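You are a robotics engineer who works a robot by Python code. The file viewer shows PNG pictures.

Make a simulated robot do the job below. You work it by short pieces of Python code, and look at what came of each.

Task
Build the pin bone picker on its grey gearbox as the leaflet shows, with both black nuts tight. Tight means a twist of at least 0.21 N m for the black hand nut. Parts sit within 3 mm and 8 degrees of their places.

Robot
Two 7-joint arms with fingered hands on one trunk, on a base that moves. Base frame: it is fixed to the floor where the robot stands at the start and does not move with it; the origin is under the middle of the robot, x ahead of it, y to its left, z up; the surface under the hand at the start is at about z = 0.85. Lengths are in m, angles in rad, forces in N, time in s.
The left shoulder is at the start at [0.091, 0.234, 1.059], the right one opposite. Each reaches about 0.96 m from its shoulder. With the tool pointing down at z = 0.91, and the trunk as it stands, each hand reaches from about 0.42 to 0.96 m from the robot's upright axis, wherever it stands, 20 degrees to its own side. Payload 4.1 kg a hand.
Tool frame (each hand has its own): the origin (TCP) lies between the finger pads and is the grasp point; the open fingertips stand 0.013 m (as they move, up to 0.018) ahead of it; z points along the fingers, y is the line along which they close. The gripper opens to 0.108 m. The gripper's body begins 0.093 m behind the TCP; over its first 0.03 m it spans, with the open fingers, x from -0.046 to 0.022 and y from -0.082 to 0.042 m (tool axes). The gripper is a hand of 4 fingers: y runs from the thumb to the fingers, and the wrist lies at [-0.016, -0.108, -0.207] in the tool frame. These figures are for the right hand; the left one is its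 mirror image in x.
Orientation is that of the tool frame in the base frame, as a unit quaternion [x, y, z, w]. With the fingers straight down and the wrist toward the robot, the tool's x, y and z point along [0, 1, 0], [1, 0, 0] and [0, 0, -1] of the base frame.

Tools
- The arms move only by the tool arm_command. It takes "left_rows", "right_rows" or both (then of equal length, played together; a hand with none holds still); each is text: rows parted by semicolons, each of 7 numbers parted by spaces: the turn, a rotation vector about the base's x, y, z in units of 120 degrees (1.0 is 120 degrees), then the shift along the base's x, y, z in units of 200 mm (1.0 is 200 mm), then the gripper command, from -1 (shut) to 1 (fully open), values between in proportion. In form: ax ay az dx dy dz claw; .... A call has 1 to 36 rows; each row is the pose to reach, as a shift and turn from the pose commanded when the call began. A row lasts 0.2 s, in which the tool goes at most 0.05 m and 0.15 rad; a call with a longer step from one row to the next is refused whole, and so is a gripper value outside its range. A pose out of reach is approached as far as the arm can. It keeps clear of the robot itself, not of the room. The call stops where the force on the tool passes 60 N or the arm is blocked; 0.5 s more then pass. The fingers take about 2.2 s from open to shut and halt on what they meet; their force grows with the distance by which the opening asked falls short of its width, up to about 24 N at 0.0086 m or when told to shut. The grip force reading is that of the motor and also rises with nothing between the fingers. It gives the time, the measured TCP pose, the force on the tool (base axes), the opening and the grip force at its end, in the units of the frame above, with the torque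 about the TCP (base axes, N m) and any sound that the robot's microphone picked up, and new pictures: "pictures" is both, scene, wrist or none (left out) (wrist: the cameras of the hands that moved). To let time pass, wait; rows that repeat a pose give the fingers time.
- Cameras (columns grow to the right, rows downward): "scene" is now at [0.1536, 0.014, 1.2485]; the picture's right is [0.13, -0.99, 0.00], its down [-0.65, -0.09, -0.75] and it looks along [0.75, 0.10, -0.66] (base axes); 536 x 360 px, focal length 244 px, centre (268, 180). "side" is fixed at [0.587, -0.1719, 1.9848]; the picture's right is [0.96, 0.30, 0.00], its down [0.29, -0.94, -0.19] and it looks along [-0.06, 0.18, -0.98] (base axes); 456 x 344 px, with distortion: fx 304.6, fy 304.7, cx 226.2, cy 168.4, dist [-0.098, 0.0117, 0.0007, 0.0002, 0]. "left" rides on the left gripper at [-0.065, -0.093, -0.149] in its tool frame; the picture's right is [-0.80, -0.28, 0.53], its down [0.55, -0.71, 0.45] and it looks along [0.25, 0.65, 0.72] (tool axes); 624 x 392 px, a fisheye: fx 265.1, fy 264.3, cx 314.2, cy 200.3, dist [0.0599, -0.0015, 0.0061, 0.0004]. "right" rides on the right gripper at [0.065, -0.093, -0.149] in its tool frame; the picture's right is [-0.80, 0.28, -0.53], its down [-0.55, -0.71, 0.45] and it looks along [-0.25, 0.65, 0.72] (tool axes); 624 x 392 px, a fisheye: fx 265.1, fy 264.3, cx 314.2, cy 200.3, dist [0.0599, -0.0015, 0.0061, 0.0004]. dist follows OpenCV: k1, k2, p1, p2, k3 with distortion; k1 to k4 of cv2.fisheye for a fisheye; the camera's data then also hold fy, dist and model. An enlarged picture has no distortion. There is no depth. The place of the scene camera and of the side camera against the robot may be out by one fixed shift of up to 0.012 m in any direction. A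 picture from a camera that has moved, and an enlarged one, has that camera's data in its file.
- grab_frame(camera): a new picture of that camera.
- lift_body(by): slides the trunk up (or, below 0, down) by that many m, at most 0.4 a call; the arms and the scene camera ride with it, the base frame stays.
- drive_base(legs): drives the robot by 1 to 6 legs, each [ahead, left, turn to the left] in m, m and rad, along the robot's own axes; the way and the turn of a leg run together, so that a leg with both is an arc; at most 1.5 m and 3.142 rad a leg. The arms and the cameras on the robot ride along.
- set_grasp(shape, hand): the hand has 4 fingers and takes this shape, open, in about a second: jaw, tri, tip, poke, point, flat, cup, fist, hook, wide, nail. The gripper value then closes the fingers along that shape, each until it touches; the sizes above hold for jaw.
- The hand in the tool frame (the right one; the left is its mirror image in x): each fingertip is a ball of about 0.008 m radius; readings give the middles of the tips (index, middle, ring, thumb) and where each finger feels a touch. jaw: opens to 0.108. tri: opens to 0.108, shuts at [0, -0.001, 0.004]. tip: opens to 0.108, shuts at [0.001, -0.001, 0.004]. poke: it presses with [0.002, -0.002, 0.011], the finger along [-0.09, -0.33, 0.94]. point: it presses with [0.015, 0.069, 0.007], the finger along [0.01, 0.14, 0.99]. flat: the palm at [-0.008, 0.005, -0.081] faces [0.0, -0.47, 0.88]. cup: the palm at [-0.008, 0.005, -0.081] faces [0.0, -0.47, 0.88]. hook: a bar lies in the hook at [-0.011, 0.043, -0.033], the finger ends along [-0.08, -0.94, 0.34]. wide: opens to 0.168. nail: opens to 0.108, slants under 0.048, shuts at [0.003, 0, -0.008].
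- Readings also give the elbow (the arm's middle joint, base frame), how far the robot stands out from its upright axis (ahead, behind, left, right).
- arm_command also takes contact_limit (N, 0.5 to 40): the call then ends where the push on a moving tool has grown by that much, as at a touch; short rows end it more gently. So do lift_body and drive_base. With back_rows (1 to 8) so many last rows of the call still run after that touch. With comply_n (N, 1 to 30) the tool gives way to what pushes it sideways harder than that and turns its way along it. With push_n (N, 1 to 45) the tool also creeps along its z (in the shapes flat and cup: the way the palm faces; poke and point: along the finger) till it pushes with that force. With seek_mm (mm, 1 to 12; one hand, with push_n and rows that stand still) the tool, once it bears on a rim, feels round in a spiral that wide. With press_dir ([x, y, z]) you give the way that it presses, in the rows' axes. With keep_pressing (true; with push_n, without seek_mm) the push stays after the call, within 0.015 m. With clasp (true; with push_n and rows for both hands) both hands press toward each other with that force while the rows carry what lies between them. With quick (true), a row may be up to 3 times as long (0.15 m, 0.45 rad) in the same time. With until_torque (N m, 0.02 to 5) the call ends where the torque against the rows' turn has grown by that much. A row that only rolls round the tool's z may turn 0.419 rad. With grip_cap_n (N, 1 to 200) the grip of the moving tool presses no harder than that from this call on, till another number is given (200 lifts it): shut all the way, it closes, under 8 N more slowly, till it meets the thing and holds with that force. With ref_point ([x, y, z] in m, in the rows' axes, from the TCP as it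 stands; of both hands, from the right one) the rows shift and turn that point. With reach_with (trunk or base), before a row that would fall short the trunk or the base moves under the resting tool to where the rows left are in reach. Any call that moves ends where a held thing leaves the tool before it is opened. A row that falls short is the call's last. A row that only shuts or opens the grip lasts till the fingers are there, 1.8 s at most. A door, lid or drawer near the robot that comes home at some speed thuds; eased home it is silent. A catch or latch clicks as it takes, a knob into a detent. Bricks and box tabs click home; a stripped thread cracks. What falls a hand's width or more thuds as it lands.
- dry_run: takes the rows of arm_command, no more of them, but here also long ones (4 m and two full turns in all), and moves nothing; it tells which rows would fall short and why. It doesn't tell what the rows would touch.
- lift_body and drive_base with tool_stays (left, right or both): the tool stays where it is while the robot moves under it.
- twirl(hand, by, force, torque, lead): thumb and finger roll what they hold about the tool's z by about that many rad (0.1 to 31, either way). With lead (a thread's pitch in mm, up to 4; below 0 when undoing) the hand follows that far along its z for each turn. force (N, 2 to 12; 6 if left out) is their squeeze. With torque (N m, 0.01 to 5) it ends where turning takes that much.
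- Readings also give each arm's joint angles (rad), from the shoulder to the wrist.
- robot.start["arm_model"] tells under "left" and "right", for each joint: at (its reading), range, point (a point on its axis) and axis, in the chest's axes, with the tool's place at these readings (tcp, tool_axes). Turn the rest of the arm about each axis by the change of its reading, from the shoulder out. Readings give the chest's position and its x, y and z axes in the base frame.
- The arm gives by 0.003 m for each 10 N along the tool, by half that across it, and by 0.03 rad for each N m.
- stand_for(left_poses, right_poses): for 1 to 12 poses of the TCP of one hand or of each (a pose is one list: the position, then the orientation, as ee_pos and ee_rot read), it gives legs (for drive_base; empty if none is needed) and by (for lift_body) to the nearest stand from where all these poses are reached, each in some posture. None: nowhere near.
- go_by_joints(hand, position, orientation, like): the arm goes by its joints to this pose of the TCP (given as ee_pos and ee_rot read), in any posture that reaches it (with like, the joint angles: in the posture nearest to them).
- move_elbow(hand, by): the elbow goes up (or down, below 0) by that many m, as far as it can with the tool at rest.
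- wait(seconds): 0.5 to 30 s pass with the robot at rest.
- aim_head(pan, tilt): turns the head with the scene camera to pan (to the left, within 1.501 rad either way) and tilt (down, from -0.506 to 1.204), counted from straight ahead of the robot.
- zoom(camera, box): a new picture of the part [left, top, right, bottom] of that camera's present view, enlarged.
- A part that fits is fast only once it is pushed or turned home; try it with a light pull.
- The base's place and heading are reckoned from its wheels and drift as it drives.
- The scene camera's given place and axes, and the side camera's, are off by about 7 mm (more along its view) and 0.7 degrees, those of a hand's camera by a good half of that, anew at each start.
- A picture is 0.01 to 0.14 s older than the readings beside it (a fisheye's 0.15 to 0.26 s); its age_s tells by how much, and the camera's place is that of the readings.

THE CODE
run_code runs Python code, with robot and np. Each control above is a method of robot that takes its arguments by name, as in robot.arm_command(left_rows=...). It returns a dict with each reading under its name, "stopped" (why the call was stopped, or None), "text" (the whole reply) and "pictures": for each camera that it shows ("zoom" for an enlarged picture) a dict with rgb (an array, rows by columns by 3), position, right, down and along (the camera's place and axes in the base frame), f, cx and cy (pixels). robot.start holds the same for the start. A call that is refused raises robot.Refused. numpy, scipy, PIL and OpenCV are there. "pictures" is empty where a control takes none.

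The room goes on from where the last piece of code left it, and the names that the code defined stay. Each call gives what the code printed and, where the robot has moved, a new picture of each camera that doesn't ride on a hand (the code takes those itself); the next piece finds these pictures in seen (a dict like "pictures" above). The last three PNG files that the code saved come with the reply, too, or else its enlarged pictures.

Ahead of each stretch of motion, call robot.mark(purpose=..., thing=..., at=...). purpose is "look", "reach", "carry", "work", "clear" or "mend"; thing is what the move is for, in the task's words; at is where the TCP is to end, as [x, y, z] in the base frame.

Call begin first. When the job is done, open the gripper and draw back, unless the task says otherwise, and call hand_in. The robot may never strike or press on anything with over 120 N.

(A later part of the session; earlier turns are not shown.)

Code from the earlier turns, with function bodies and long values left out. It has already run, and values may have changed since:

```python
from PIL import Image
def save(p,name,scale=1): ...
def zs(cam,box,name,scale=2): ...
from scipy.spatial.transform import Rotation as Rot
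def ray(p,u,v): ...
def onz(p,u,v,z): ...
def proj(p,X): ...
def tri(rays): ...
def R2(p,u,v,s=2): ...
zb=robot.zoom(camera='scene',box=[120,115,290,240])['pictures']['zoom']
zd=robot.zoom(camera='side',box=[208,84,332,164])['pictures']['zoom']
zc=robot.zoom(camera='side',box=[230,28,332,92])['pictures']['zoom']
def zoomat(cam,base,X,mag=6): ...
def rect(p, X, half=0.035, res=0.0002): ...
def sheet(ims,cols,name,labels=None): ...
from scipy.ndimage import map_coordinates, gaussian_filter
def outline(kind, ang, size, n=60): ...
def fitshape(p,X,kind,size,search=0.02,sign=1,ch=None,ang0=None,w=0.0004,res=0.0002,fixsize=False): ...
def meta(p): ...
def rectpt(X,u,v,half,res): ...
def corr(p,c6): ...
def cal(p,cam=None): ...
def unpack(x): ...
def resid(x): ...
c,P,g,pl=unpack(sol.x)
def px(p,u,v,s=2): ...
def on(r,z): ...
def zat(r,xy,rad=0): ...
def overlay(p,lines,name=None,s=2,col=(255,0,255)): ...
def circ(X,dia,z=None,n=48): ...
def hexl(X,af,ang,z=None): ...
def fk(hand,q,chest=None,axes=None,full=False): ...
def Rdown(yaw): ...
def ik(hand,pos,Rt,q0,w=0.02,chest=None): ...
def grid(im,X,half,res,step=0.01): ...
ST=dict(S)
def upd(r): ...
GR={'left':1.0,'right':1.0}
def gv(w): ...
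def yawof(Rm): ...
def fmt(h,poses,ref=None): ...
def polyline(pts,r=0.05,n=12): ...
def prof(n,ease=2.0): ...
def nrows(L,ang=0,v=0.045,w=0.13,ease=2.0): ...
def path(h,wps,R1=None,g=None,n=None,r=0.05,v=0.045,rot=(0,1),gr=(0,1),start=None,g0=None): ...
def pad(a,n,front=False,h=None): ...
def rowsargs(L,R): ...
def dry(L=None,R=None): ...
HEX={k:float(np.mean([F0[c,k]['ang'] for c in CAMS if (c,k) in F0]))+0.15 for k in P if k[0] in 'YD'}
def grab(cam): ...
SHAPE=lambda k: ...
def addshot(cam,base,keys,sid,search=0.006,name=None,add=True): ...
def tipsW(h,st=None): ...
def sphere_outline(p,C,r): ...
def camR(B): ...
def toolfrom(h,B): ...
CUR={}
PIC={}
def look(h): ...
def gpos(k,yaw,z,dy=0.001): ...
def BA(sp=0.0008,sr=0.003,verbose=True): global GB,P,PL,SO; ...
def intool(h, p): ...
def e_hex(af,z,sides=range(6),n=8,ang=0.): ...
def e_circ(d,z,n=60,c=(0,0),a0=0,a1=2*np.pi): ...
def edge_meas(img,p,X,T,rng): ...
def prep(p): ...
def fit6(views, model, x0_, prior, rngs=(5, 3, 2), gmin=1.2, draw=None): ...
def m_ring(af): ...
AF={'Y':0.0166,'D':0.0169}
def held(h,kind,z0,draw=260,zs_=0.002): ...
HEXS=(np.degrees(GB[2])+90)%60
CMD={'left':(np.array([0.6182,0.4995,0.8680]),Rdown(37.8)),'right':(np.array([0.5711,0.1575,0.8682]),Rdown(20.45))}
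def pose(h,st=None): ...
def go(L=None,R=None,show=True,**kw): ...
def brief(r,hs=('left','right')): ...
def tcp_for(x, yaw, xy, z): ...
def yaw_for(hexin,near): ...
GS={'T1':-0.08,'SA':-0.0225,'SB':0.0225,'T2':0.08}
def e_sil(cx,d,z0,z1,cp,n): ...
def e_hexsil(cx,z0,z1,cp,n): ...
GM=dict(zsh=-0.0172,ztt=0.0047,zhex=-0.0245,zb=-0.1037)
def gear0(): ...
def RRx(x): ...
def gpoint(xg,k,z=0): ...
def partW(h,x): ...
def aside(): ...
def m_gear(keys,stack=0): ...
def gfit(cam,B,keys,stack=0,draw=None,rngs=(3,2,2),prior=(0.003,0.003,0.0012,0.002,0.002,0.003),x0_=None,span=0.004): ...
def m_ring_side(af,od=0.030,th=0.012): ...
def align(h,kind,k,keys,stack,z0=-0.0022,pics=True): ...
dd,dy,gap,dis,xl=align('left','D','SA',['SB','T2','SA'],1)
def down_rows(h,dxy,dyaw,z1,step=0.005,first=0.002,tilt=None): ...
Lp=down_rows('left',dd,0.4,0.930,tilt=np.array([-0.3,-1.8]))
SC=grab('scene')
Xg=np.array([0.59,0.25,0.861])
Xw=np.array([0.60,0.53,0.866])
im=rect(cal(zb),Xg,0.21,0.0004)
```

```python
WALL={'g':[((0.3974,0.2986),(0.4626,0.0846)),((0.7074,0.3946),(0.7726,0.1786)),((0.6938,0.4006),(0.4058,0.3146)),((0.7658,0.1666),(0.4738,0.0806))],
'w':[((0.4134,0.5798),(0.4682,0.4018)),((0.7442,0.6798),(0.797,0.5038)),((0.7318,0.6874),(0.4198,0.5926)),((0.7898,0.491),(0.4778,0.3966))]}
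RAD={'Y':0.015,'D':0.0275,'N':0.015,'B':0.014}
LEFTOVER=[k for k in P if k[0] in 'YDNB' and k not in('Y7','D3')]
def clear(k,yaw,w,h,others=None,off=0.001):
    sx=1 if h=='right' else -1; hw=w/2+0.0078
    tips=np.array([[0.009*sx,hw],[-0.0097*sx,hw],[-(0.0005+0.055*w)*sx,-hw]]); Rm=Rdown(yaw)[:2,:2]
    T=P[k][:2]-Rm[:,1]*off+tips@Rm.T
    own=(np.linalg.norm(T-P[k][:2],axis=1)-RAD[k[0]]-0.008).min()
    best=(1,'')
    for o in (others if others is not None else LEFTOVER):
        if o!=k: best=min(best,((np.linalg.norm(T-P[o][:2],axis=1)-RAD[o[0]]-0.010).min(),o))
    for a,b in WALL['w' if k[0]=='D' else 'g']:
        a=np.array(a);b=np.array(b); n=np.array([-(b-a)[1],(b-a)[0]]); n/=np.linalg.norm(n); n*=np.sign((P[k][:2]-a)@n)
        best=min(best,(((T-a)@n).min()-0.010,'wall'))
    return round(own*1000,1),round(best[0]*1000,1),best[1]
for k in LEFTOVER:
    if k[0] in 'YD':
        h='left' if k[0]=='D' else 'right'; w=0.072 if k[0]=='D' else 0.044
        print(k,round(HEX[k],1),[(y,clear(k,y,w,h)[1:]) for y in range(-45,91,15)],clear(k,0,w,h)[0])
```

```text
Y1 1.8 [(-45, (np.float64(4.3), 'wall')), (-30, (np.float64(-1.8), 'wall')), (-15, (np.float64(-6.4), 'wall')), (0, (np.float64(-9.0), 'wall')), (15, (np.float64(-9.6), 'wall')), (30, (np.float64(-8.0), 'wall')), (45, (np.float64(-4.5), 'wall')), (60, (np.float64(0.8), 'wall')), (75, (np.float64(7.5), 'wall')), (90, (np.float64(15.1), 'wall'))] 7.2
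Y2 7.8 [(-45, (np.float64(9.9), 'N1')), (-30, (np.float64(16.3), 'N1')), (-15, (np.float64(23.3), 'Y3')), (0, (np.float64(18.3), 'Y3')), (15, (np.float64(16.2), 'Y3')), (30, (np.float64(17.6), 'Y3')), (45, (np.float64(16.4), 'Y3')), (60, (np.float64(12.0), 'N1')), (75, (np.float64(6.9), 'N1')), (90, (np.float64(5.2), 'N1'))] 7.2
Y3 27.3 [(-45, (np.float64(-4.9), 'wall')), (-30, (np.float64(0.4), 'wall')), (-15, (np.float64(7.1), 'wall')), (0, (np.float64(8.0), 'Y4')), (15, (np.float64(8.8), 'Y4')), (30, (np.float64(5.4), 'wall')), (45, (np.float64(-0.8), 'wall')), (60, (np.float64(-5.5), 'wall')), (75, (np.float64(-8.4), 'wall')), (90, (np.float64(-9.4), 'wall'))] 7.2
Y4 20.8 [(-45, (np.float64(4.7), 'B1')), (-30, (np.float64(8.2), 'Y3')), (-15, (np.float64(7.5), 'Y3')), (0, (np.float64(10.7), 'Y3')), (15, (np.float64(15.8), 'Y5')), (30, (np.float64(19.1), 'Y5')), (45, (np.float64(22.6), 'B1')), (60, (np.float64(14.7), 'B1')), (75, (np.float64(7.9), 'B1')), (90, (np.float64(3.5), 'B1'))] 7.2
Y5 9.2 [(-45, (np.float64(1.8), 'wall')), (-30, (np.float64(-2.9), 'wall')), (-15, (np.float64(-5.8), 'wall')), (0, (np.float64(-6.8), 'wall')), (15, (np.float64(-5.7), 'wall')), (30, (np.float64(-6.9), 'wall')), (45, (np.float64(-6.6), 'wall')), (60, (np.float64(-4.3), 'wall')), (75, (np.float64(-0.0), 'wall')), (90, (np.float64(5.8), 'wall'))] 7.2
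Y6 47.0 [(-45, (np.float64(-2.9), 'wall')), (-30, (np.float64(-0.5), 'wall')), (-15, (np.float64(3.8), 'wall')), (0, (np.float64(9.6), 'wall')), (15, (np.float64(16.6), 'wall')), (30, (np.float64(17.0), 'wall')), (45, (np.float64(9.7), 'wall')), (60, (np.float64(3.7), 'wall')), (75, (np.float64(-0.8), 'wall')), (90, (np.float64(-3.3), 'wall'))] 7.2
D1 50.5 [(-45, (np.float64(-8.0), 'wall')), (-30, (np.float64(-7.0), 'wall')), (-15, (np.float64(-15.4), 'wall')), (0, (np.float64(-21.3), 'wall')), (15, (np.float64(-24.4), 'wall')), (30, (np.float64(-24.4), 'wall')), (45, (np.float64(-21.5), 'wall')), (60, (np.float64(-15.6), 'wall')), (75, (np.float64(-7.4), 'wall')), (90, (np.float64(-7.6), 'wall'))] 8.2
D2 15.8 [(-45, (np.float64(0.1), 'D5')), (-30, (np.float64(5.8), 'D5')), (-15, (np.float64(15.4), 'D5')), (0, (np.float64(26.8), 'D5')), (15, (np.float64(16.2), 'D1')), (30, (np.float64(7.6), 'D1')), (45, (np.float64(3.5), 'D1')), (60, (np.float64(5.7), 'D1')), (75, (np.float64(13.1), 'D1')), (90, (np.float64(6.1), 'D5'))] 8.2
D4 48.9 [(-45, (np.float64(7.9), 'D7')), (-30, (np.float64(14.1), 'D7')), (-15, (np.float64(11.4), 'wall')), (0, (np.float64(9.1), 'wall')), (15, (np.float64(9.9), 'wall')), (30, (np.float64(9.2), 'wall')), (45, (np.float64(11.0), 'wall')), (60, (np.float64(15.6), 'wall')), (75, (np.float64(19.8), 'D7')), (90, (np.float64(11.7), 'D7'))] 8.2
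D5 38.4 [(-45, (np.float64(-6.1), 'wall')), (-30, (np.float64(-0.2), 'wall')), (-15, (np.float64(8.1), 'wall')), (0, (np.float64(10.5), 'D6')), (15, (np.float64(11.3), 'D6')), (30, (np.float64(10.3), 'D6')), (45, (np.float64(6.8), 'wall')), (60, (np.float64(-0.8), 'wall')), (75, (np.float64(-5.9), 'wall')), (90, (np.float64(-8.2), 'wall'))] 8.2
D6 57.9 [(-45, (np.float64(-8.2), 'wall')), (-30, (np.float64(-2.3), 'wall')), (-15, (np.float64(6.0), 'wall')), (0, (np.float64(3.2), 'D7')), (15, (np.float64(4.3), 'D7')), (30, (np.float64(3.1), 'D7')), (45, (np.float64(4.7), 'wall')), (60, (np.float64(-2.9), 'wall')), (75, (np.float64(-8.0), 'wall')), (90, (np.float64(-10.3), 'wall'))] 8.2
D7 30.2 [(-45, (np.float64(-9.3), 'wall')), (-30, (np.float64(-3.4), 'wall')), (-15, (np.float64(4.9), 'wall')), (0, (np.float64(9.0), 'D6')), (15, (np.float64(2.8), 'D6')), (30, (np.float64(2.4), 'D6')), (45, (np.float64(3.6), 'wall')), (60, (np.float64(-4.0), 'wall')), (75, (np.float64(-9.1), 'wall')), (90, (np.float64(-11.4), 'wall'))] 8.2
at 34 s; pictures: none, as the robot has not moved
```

```python
def release(h,w):
    p,Rm=pose(h); a=[(p,Rm,gv(w))]
    return go(a if h=='left' else None,a if h=='right' else None,show=False)
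def to_part(h,k,yaw,w,zh=0.890,n=None,via=None):
    p=pose(h)[0]; tg=gpos(k,yaw,zh); wps=[]; rr=[]
    if p[2]<1.03: wps.append(np.r_[p[:2],1.06]); rr.append(0.03)
    wps.append(via if via is not None else [0.55,0.0,1.06]); rr.append(0.1)
    wps+=[tg+[0,0,0.075],tg]; rr.append(0.055)
    out,L=polyline([p]+wps,rr); s0=(1.03-p[2])/L[-1] if p[2]<1.03 else 0.02
    a=path(h,wps,yaw,gv(w),n=n,r=rr,rot=(s0,0.9),gr=(s0,0.65))
    return a
print([(y,clear('Y5',y,0.044,'left')) for y in(-50,-55,-60,-65)])
robot.mark(purpose='clear',thing='blue disc',at=[0.572,-0.21,1.06])
release('left',0.068)
Lp=to_part('left','Y5',-57,0.044); Lp=Lp+[Lp[-1]]
print(len(Lp)); d=dry(Lp,None)
if 'every row is in reach' in d['text']:
    robot.mark(purpose='reach',thing='yellow spacer',at=[float(P['Y5'][0]),float(P['Y5'][1]),0.868])
    r=go(Lp,None); print(ST['left_fingertips'])
    SC=grab('scene'); save(zoomat('scene',cal(SC),[0.59,-0.23,0.94],4),'z1.png',2)
def hover_fix(h,k,name='z2.png'):
    kind,size=SHAPE(k); size={'Y':0.0166,'D':0.0168,'N':0.0086,'B':0.0126}[k[0]]
    p=cal(zoomat(h,cal(PIC[h]),P[k],4)); f=fitshape(p,P[k],kind,size,search=0.005)
    e=(f['C']-P[k])[:2]-(CUR[h][0]-CMD[h][0])[:2]
    print(h,k,'seen-nominal mm',((f['C']-P[k])*1000).round(1)[:2],'correction',(e*1000).round(1),'hex',round(f['ang'],1),'size',round(f['size'],2),'score',round(f['score'],2))
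    T=CUR[h][0]+np.array(ST[h+'_fingertips'])@CUR[h][1].T
    im=overlay(p,[circ(f['C'],2*RAD[k[0]])]+[circ(np.r_[t[:2]+e,0.863],0.016) for t in T[[0,1,3]]],name,s=1)
    return e,im
e,_=hover_fix('left','Y5')
```

```text
[(-50, (np.float64(7.2), np.float64(3.1), 'wall')), (-55, (np.float64(7.2), np.float64(5.2), 'wall')), (-60, (np.float64(7.2), np.float64(7.4), 'wall')), (-65, (np.float64(7.2), np.float64(9.7), 'wall'))]
21
every row is in reach
left fingertips at the last pose, as now bent (base frame): [[0.713, 0.264, 0.886], [0.729, 0.275, 0.886], [0.717, 0.325, 0.95], [0.679, 0.342, 0.887]]
t 41.1 stopped: None chest z 1.0432
left [0.6978 0.3045 0.8906] vs cmd [-1.9  0.7  0.6] yaw -57.3 (-57.0) tilt [0.2 0.1] F [0.1, 0.0, -0.5] M [0.04, 0.0, 0.02] w 0.0448 gf 0.1 elb [0.33 0.53 1.13]
[[-0.009, 0.0296, 0.0042], [0.0088, 0.0293, 0.0046], [0.0266, -0.0076, -0.0595], [0.0016, -0.03, 0.0031]]
left Y5 seen-nominal mm [ 0.5 -1.7] correction [ 2.4 -2.4] hex 9.1 size 16.64 score 2.41
at 41 s; pictures: scene, side, z1.png, z2.png
```

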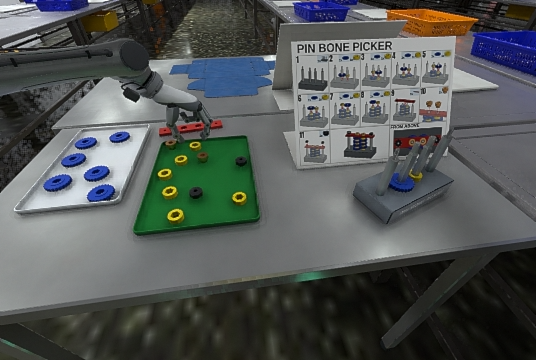

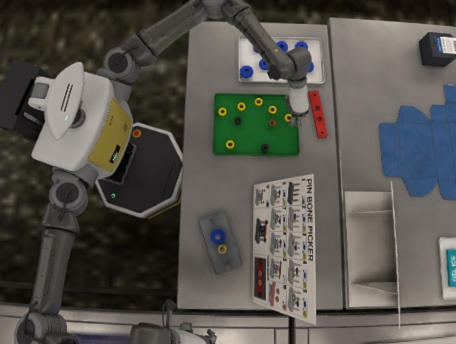

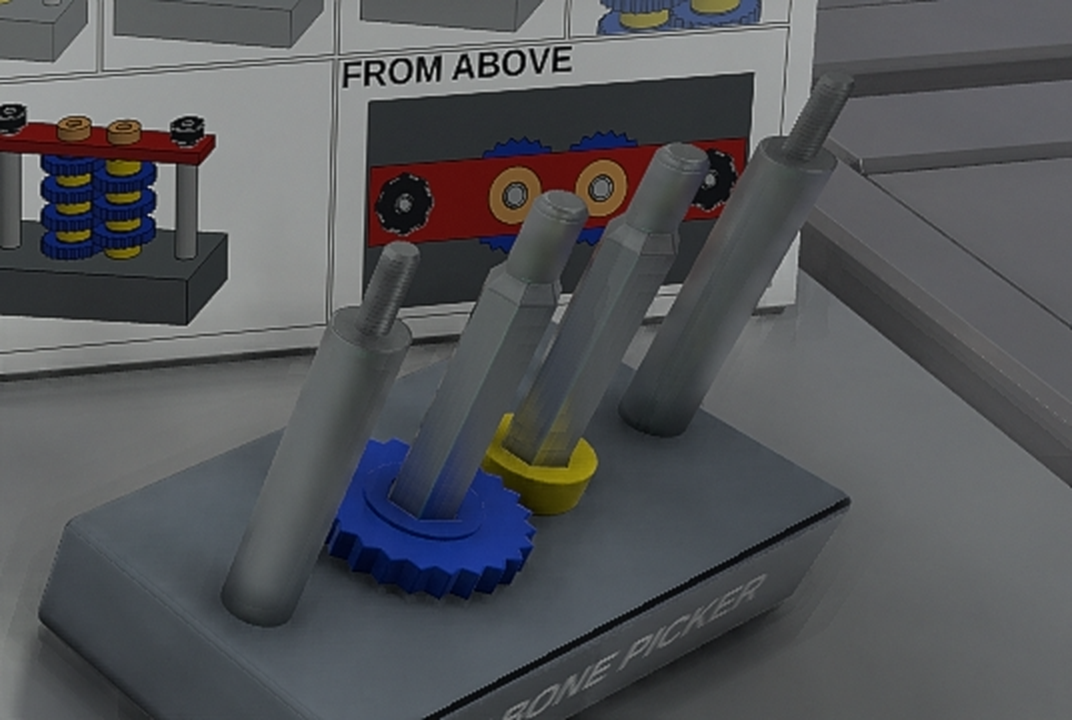

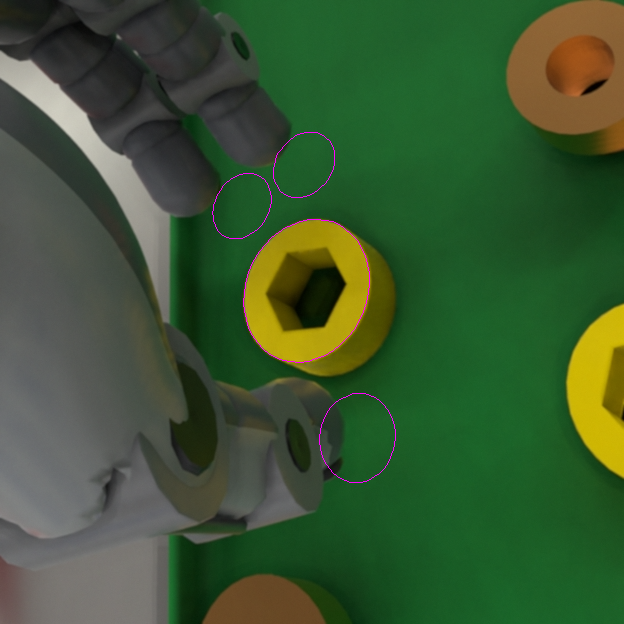

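```python
OFF={'left':np.array([-0.0003,-0.0008]),'right':np.array([0.0012,0.0])}
def gposh(h,k,yaw,z): return tcp_for(OFF[h],yaw,P[k],z)
def grasp(items,zt=0.868,cap=10,n=5,limit=3):
    # items: {hand:(part,correction)}
    rows={}
    for h,(k,e) in items.items():
        p,Rm=pose(h); tg=gposh(h,k,yawof(Rm),zt-np.clip(CUR[h][0][2]-p[2],-0.002,0.002)); tg[:2]+=e
        zs_=np.linspace(p[2],tg[2],n+1)[1:]
        rows[h]=[(np.r_[tg[:2],z],Rm,GR[h]) for z in zs_]
    r=go(rows.get('left'),rows.get('right'),contact_limit=limit)
    if any(CUR[h][0][2]>zt+0.002 for h in items): print('stopped high'); return False
    c={h:[(pose(h)[0],pose(h)[1],-1)] for h in items}
    r=go(c.get('left'),c.get('right'),grip_cap_n=cap)
    return True
def carry(h,x,yaw,k,zh=1.021,n=None,via=(0.56,-0.03,1.055),bias=(0,0)):
    p=pose(h)[0]; tg=tcp_for(x,yaw,P[k],zh); tg[:2]+=bias
    return path(h,[p+[0,0,0.10],via,tg+[0,0,0.03],tg],yaw,r=[0.06,0.09,0.025],rot=(0.08,0.88),n=n)
ok_=grasp({'left':('Y5',e)})
if ok_:
    xl,a,_=held('left','Y',0.866-CUR['left'][0][2],zs_=0.001); Image.fromarray(a).save('z2.png')
    yl=yaw_for(np.degrees(xl[5]),25); print(yl)
    Lp=carry('left',xl,yl,'SA',bias=(-0.0011,-0.0012)); Lp+=[Lp[-1]]
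    d=dry(Lp,None)
    if 'every row is in reach' in d['text'] and ST['left_width']>0.018:
        robot.mark(purpose='carry',thing='yellow spacer',at=[float(P['SA'][0]),float(P['SA'][1]),0.93])
        r=go(Lp,None)
        dd,dy,gap,dis,xl=align('left','Y','SA',['SB','T2','SA'],1)
```

```text
t 42.6 stopped: None chest z 1.0432
left [0.7028 0.3015 0.8676] vs cmd [-0.6  0.8  0.2] yaw -57.2 (-57.0) tilt [0.14 0.13] F [0.1, -0.2, 1.0] M [-0.04, 0.01, 0.02] w 0.0448 gf 0.1 elb [0.33 0.53 1.12]
t 44.1 stopped: None chest z 1.0432
left [0.7028 0.3013 0.8679] vs cmd [-0.6  0.6  0.5] yaw -57.2 (-57.0) tilt [0.17 0.13] F [-0.2, -0.01, 0.33] M [-0.03, -0.01, 0.0] w 0.0236 gf 4.5 elb [0.33 0.52 1.12]
  > left_touch: [[-0.007, 0.0141, 0.0049], [0.0061, 0.0109, 0.004], -, [0.0014, -0.0155, 0.0031]]
left held: fwd,left,up mm [-1.01 -2.29 -1.04] tilt [ 0.1 -0.1] hex 6.0 inl 105 121 | flat fit [-0.52 -1.91 -1.92] 5.7 16.77
30.564235300857867
every row is in reach
left fingertips at the last pose, as now bent (base frame): [[0.592, -0.206, 1.016], [0.582, -0.192, 1.017], [0.551, -0.189, 1.081], [0.552, -0.218, 1.018]]
t 49.0 stopped: None chest z 1.0433
left [ 0.5739 -0.2092  1.0211] vs cmd [ 1.4 -0.7  0.1] yaw 30.5 (30.6) tilt [-0.18  0.25] F [0.2, 0.6, 0.0] M [0.01, 0.01, -0.01] w 0.0214 gf 10.1 elb [0.39 0.09 1.26]
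  > left_touch: [[-0.0071, 0.014, 0.0042], [0.0057, 0.011, 0.004], -, [0.0004, -0.0137, 0.0024]]
left held: fwd,left,up mm [ 0.13 -3.02 -1.35] tilt [ 0.7 -0.3] hex 4.5 inl 74 116 | flat fit [ 0.75 -2.62 -2.2 ] 4.6 16.72
left gear d mm [-1.78  0.07  0.14] deg [ 0.07  0.08 -0.02] inl 143 226
hand: shift needed mm [-3.39  1.95] gap mm 10.4 turn deg 1.5 part tilt [ 0.3 -1. ]
scene gear d mm [-1.07  0.26  0.79] deg [0.04 0.12 0.18] inl 261 321
scene: shift needed mm [-4.59  1.97] dz 0.1 turn 2.5 tilt [1.5 0.7] inl 108 146
  across scene view: hand 0.17 scene -0.37 ; along: hand -3.91 scene -4.98
  use [-3.74  1.74]
at 49 s; pictures: scene, side, z2.png, z1.png
```

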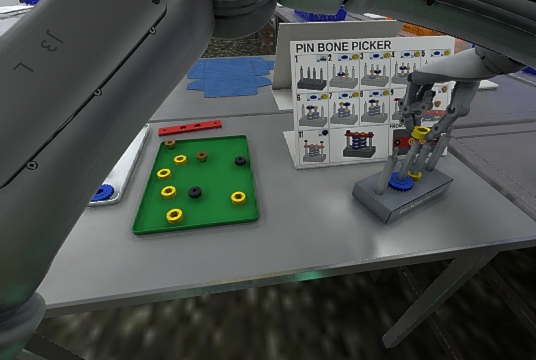

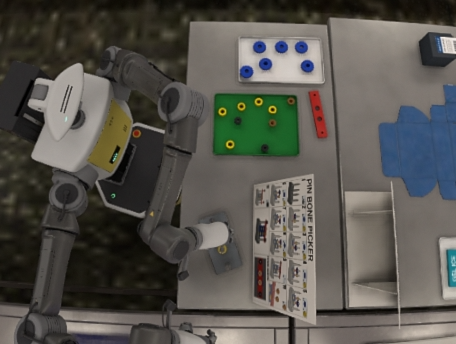

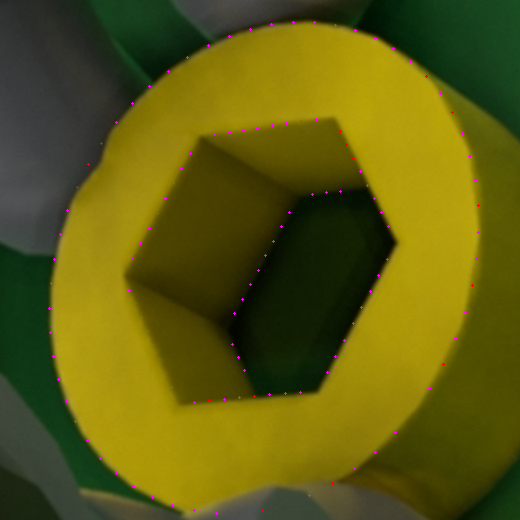

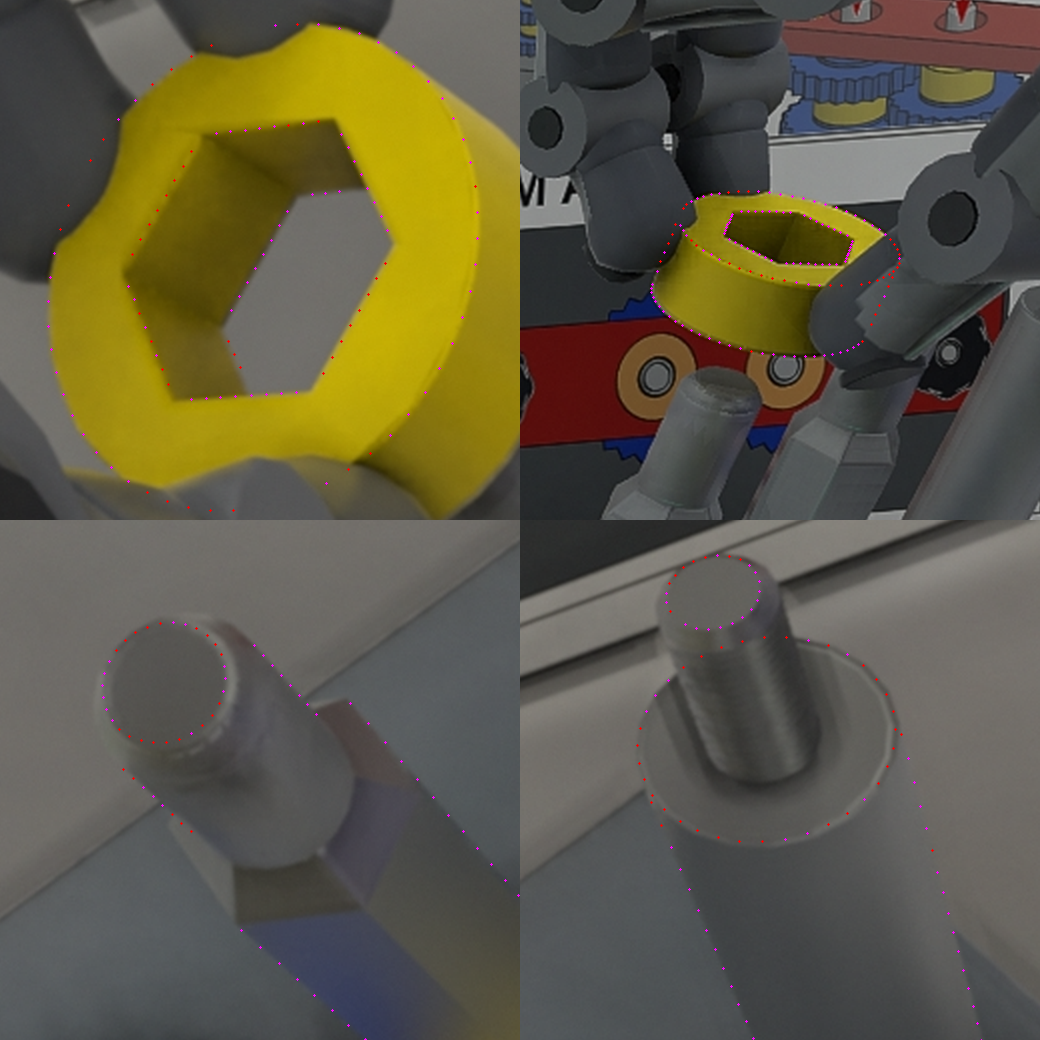

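```python
Lp=down_rows('left',dd*0.9,1.8,0.929)
r=go(Lp,None,contact_limit=7)
if not r['stopped']:
    robot.mark(purpose='clear',thing='yellow spacer',at=[0.572,-0.21,1.06])
    release('left',0.044)
    Lp=to_part('left','D2',-15,0.074); Lp=Lp+[Lp[-1]]
    print(len(Lp),clear('D2',-15,0.074,'left')); d=dry(Lp,None)
    if 'every row is in reach' in d['text']:
        robot.mark(purpose='reach',thing='blue disc',at=[float(P['D2'][0]),float(P['D2'][1]),0.868])
        r=go(Lp,None); print(ST['left_fingertips'])
        e,_=hover_fix('left','D2')
SC=grab('scene'); save(zoomat('scene',cal(SC),[0.59,-0.23,0.94],4),'z1.png',2)
```

```text
t 53.3 stopped: None chest z 1.0425
left [ 0.5687 -0.2069  0.9286] vs cmd [-0.4  0.1 -0.4] yaw 32.5 (32.4) tilt [-0.15  0.25] F [4.6, -1.7, 1.4] M [0.0, -0.01, -0.02] w 0.0232 gf 10.1 elb [0.41 0.08 1.22]
  > left_touch: [[-0.0088, 0.0149, 0.0047], [0.0069, 0.0112, 0.0039], -, [0.0003, -0.0142, 0.0034]]
23 (np.float64(9.2), np.float64(15.0), 'D5')
every row is in reach
left fingertips at the last pose, as now bent (base frame): [[0.575, 0.487, 0.885], [0.579, 0.505, 0.886], [0.549, 0.531, 0.951], [0.52, 0.513, 0.887]]
t 61.0 stopped: None chest z 1.0441
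left [0.55   0.5017 0.8901] vs cmd [ 0.4 -1.   0.1] yaw -15.1 (-15.0) tilt [-0.06  0.11] F [-0.3, 0.6, -0.5] M [0.0, 0.01, 0.0] w 0.0746 gf 0.0 elb [0.12 0.6  1.17]
[[-0.0097, 0.0439, 0.005], [0.0101, 0.0449, 0.0042], [0.0273, -0.0074, -0.0601], [0.005, -0.0429, 0.0028]]
left D2 seen-nominal mm [ 1.5 -1.5] correction [ 1.1 -0.6] hex 15.6 size 16.81 score 1.72
at 61 s; pictures: scene, side, z2.png, z1.png
```

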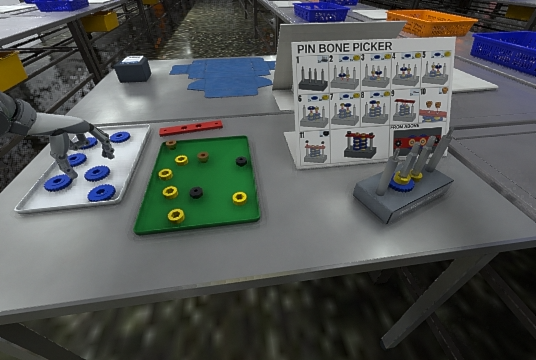

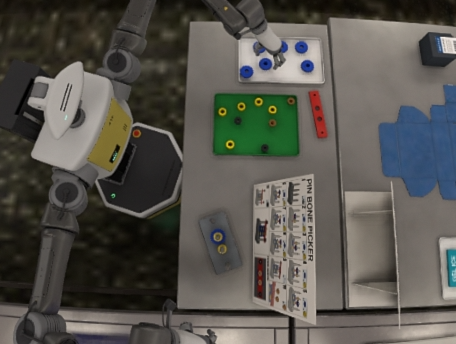

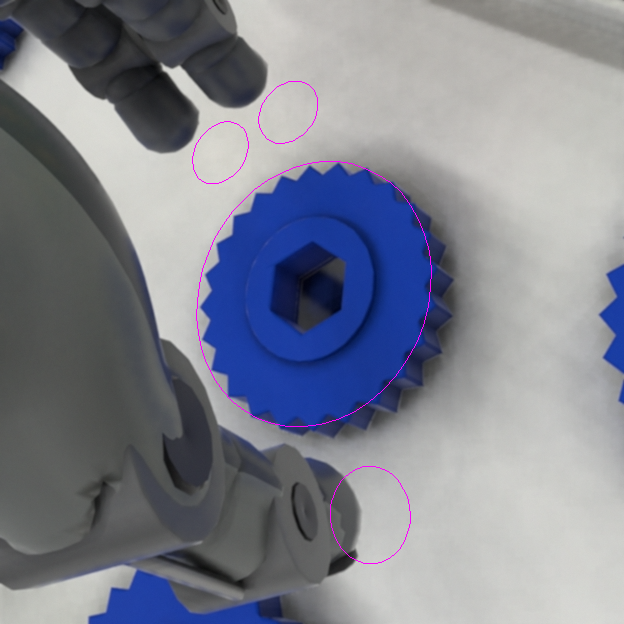

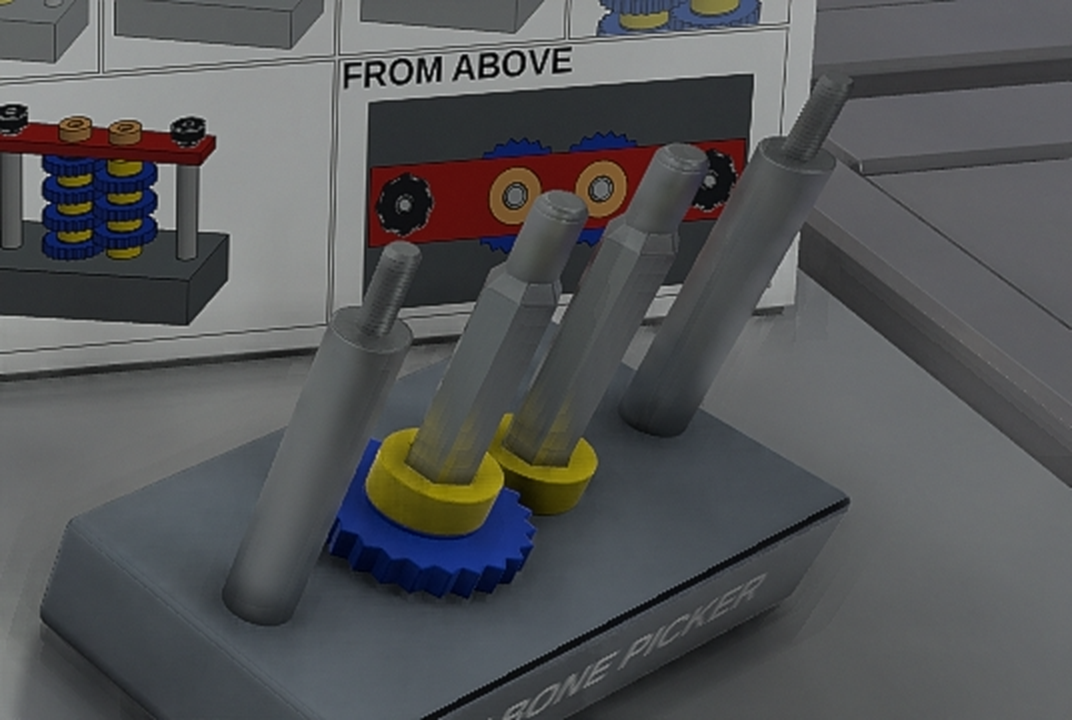

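```python
ok_=grasp({'left':('D2',e)})
if ok_:
    xl,a,_=held('left','D',0.866-CUR['left'][0][2],zs_=0.001)
    yl=yaw_for(np.degrees(xl[5]),10); print(yl)
    Lp=carry('left',xl,yl,'SB',bias=(-0.0018,0.0)); Lp+=[Lp[-1]]
    d=dry(Lp,None)
    if 'every row is in reach' in d['text'] and ST['left_width']>0.04:
        robot.mark(purpose='carry',thing='blue disc',at=[float(P['SB'][0]),float(P['SB'][1]),0.935])
        r=go(Lp,None)
        dd,dy,gap,dis,xl=align('left','D','SB',['T2','SB'],2)
        save(PIC['left'],'z2.png',2)
```

```text
t 62.4 stopped: None chest z 1.0441
left [0.5519 0.5018 0.8671] vs cmd [-0.4 -0.7 -0.8] yaw -15.0 (-15.0) tilt [-0.16  0.19] F [-0.2, 0.1, 0.1] M [0.01, 0.03, -0.01] w 0.0746 gf 0.0 elb [0.12 0.6  1.17]
t 63.9 stopped: None chest z 1.0441
left [0.5517 0.502  0.8674] vs cmd [-0.5 -0.4 -0.5] yaw -15.0 (-15.0) tilt [-0.14  0.23] F [0.02, -0.15, 0.17] M [0.03, 0.0, -0.03] w 0.0493 gf 10.0 elb [0.12 0.6  1.17]
  > left_touch: [[-0.0083, 0.0275, 0.0037], [0.0064, 0.0253, 0.0039], -, [0.0019, -0.029, 0.0036]]
left held: fwd,left,up mm [-1.6  -1.13 -2.73] tilt [ 0.2 -0.5] hex 31.4 inl 103 123 | flat fit [-2.41 -1.68 -1.39] 31.5 16.79
5.137717987170099
every row is in reach
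left fingertips at the last pose, as now bent (base frame): [[0.632, -0.251, 1.017], [0.629, -0.232, 1.017], [0.59, -0.218, 1.083], [0.565, -0.244, 1.018]]
t 69.8 stopped: None chest z 1.0423
left [ 0.601  -0.2443  1.0199] vs cmd [ 0.7  0.4 -1.1] yaw 5.0 (5.1) tilt [0.04 0.1 ] F [-0.5, 0.1, -0.5] M [0.03, 0.0, -0.01] w 0.0471 gf 9.7 elb [0.4  0.1  1.25]
  > left_touch: [[-0.008, 0.0259, 0.0041], [0.0083, 0.0246, 0.0041], -, [0.0011, -0.0276, 0.0052]]
left held: fwd,left,up mm [-0.37 -1.95 -2.8 ] tilt [-0.1 -1.5] hex 32.8 inl 119 123 | flat fit [-0.11 -2.04 -2.2 ] 35.5 16.16
left gear d mm [-1.26  0.38  0.15] deg [ 0.13 -0.02 -0.31] inl 93 134
hand: shift needed mm [-1.66  0.57] gap mm 7.8 turn deg -1.6 part tilt [-1.6 -0.2]
scene gear d mm [-0.72  0.04  0.47] deg [0.04 0.15 0.14] inl 224 303
scene: shift needed mm [-3.04  0.66] dz 0.29 turn -0.8 tilt [-0.9  0.3] inl 95 106
  across scene view: hand -0.32 scene -0.92 ; along: hand -1.73 scene -2.97
  use [-2.07  0.36]
at 70 s; pictures: scene, side, z1.png, z2.png
```

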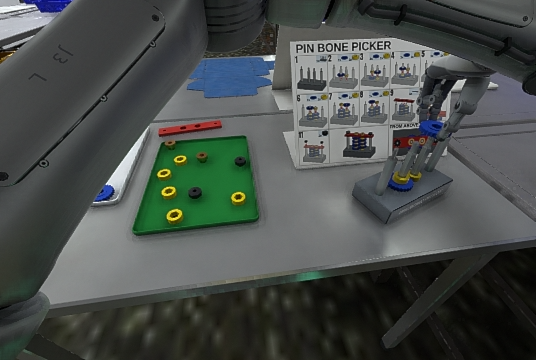

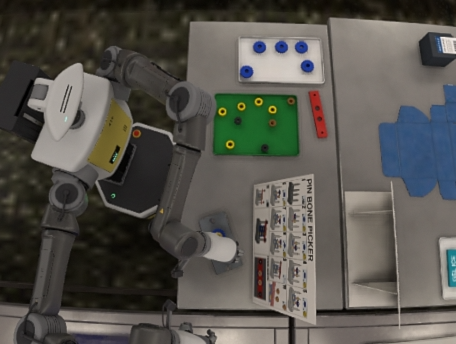

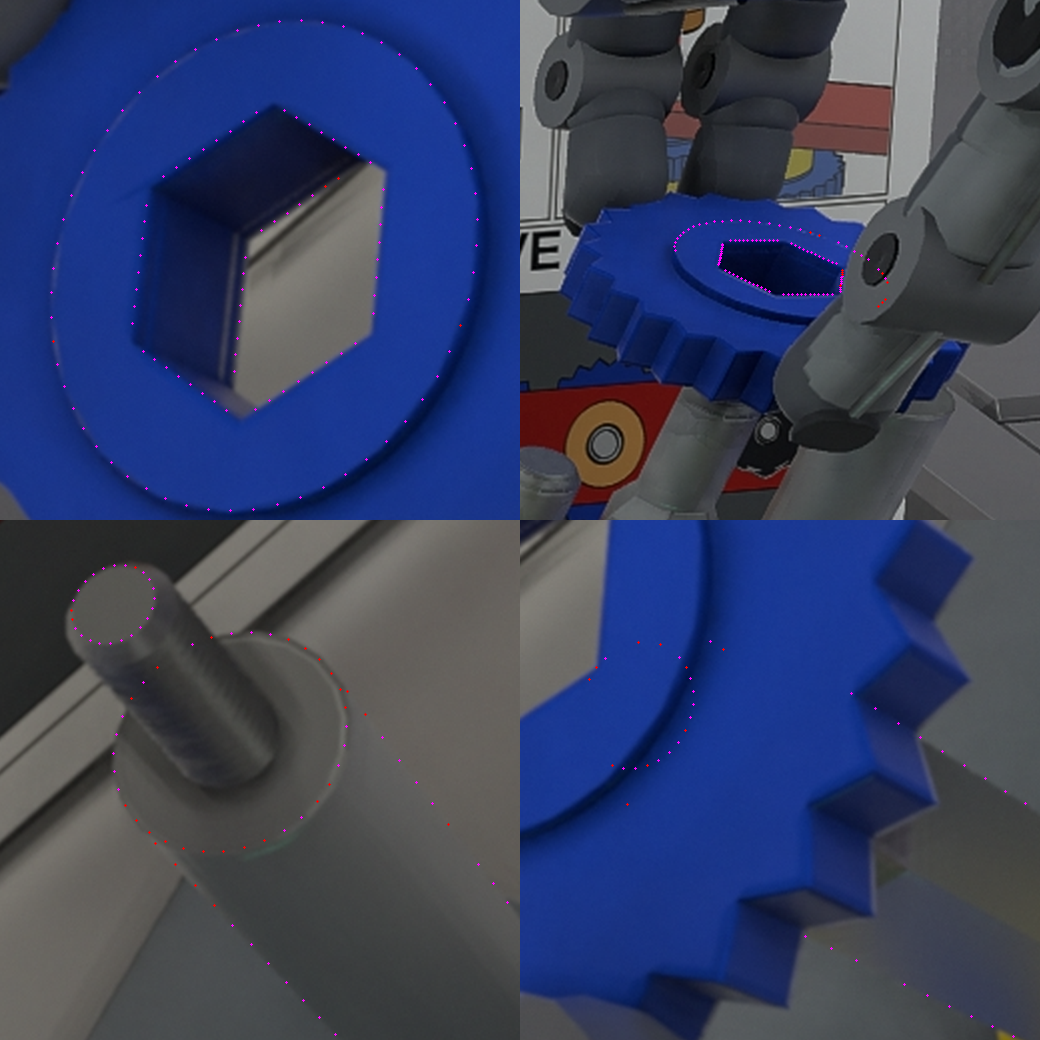

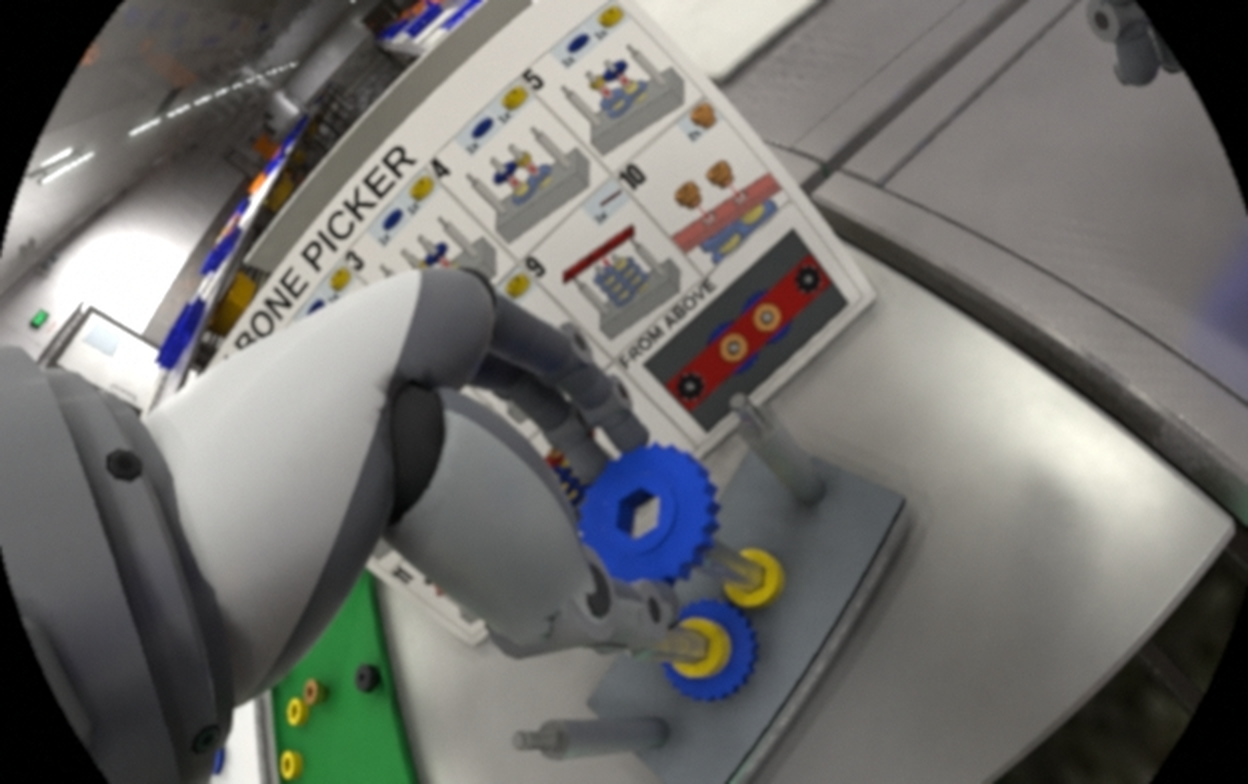

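```python
def vs(h): return (CUR[h][0]-CMD[h][0])
Lp=down_rows('left',dd+0.6*vs('left')[:2],-1.2,0.944,tilt=np.array([-1.1,0]))
r=go(Lp,None,contact_limit=7)
def both_to_parts(kd,yd,ky,yy,wd=0.072,wy=0.044,delay=4):
    Lp=to_part('left',kd,yd,wd)
    Rp=to_part('right',ky,yy,wy,n=len(Lp)-delay,via=[0.57,-0.05,1.06])
    Rp=pad(Rp,len(Lp),front=True,h='right')
    print('rows',len(Lp),'min gap',min(np.linalg.norm(a[0]-b[0]) for a,b in zip(Lp,Rp)).round(3),'max step R',max(np.linalg.norm(a[0]-b[0]) for a,b in zip(Rp[1:],Rp[:-1])).round(3))
    return Lp+[Lp[-1]],Rp+[Rp[-1]]
def pick_yaw(k,yg,near): 
    y=yg+HEX[k]-HEXS; return near+((y-near+30)%60-30)
if not r['stopped']:
    robot.mark(purpose='clear',thing='blue disc',at=[0.60,-0.245,1.06])
    release('left',0.066)
    yd=pick_yaw('D4',10,15); yy=pick_yaw('Y6',18,25); print(yd,yy,clear('D4',yd,0.072,'left'),clear('Y6',yy,0.044,'right'))
    Lp,Rp=both_to_parts('D4',yd,'Y6',yy,delay=5)
    d=dry(Lp,Rp)
SC=grab('scene'); save(zoomat('scene',cal(SC),[0.59,-0.23,0.94],4),'z1.png',2)
```

```text
t 73.5 stopped: None chest z 1.0404
left [ 0.5989 -0.2447  0.9445] vs cmd [ 0.1 -0.6  0.5] yaw 3.9 (3.9) tilt [-0.97 -0.09] F [1.6, -0.8, -0.1] M [-0.01, 0.0, -0.01] w 0.0465 gf 10.2 elb [0.42 0.1  1.21]
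  > left_touch: [[-0.0077, 0.027, 0.0047], [0.008, 0.0256, 0.0042], -, [0.0012, -0.0283, 0.0052]]
22.347979974969853 28.435401131803552 (np.float64(8.2), np.float64(9.4), 'wall') (np.float64(7.2), np.float64(17.8), 'wall')
rows 24 min gap 0.238 max step R 0.041
every row is in reach
left fingertips at the last pose, as now bent (base frame): [[0.757, 0.555, 0.885], [0.751, 0.572, 0.885], [0.7, 0.57, 0.95], [0.677, 0.536, 0.887]]
right fingertips at the last pose, as now bent (base frame): [[0.534, 0.152, 0.885], [0.544, 0.136, 0.885], [0.52, 0.103, 0.95], [0.487, 0.112, 0.887]]
at 75 s; pictures: scene, side, z1.png
```

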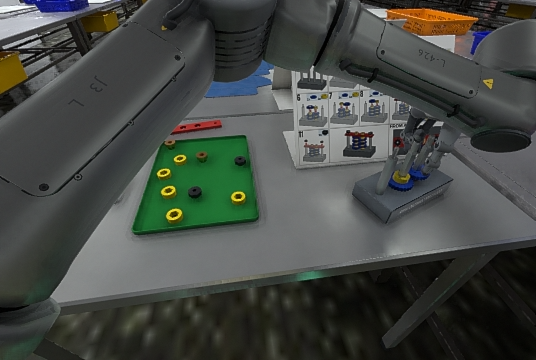

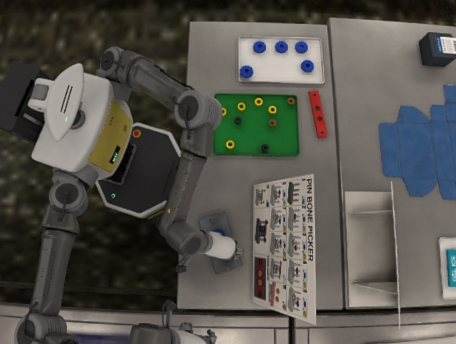

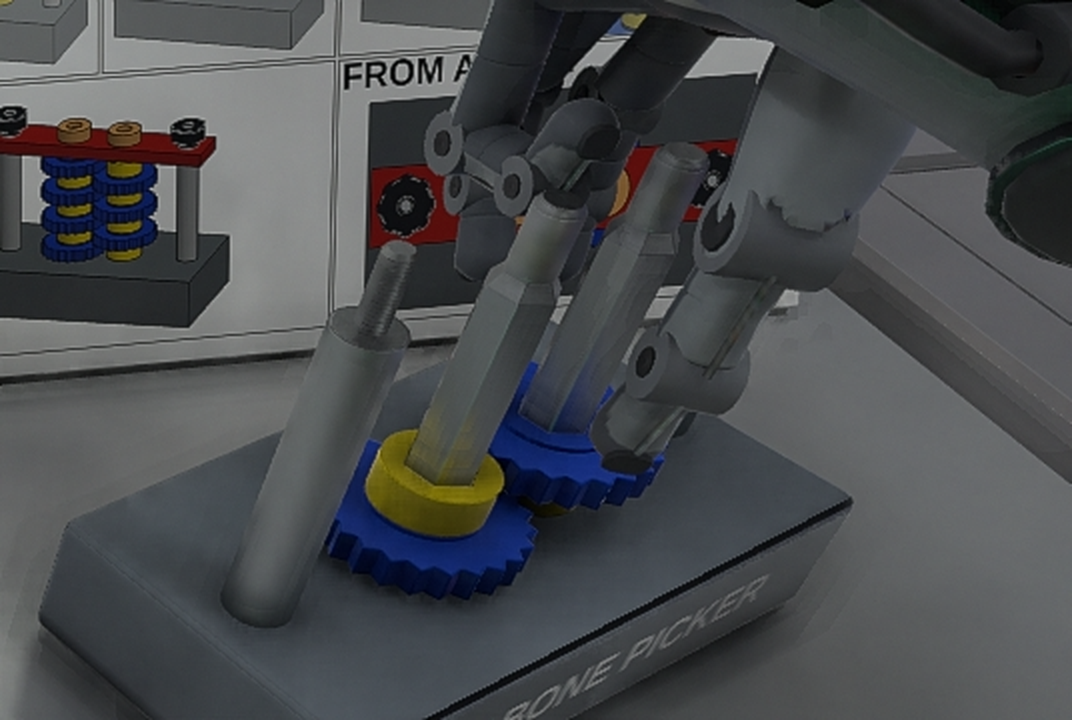

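```python
robot.mark(purpose='reach',thing='blue disc and yellow spacer',at=[float(P['D4'][0]),float(P['D4'][1]),0.868])
r=go(Lp,Rp); print(ST['left_fingertips'],ST['right_fingertips'])
el,a=hover_fix('left','D4',None); er,b=hover_fix('right','Y6',None); sheet([a,b],2,'z1.png')
```

```text
t 81.2 stopped: None chest z 1.041
left [0.7187 0.5463 0.8896] vs cmd [ 1.6 -1.4 -0.4] yaw 22.2 (22.3) tilt [-0.15  0.36] F [0.2, -0.8, 0.3] M [0.03, -0.01, 0.0] w 0.0729 gf 0.1 elb [0.27 0.56 1.15]
right [0.5134 0.1291 0.89  ] vs cmd [ 0.7 -1.3  0. ] yaw 28.4 (28.4) tilt [-0.41 -0.19] F [-0.3, -0.3, 0.2] M [-0.02, 0.03, 0.0] w 0.0439 gf 0.1 elb [ 0.47 -0.27  1.1 ]
[[-0.0087, 0.0437, 0.0052], [0.0093, 0.0436, 0.0044], [0.0269, -0.0071, -0.0607], [0.0052, -0.0434, 0.0034]] [[0.0092, 0.0282, 0.0044], [-0.0092, 0.0296, 0.004], [-0.0279, -0.0074, -0.0598], [-0.0029, -0.0313, 0.0027]]
left D4 seen-nominal mm [ 0.3 -2.2] correction [-1.3 -0.8] hex 48.7 size 16.84 score 2.03
right Y6 seen-nominal mm [-0.9  0.1] correction [-1.6  1.4] hex 46.1 size 16.6 score 2.43
at 81 s; pictures: scene, side, z1.png
```

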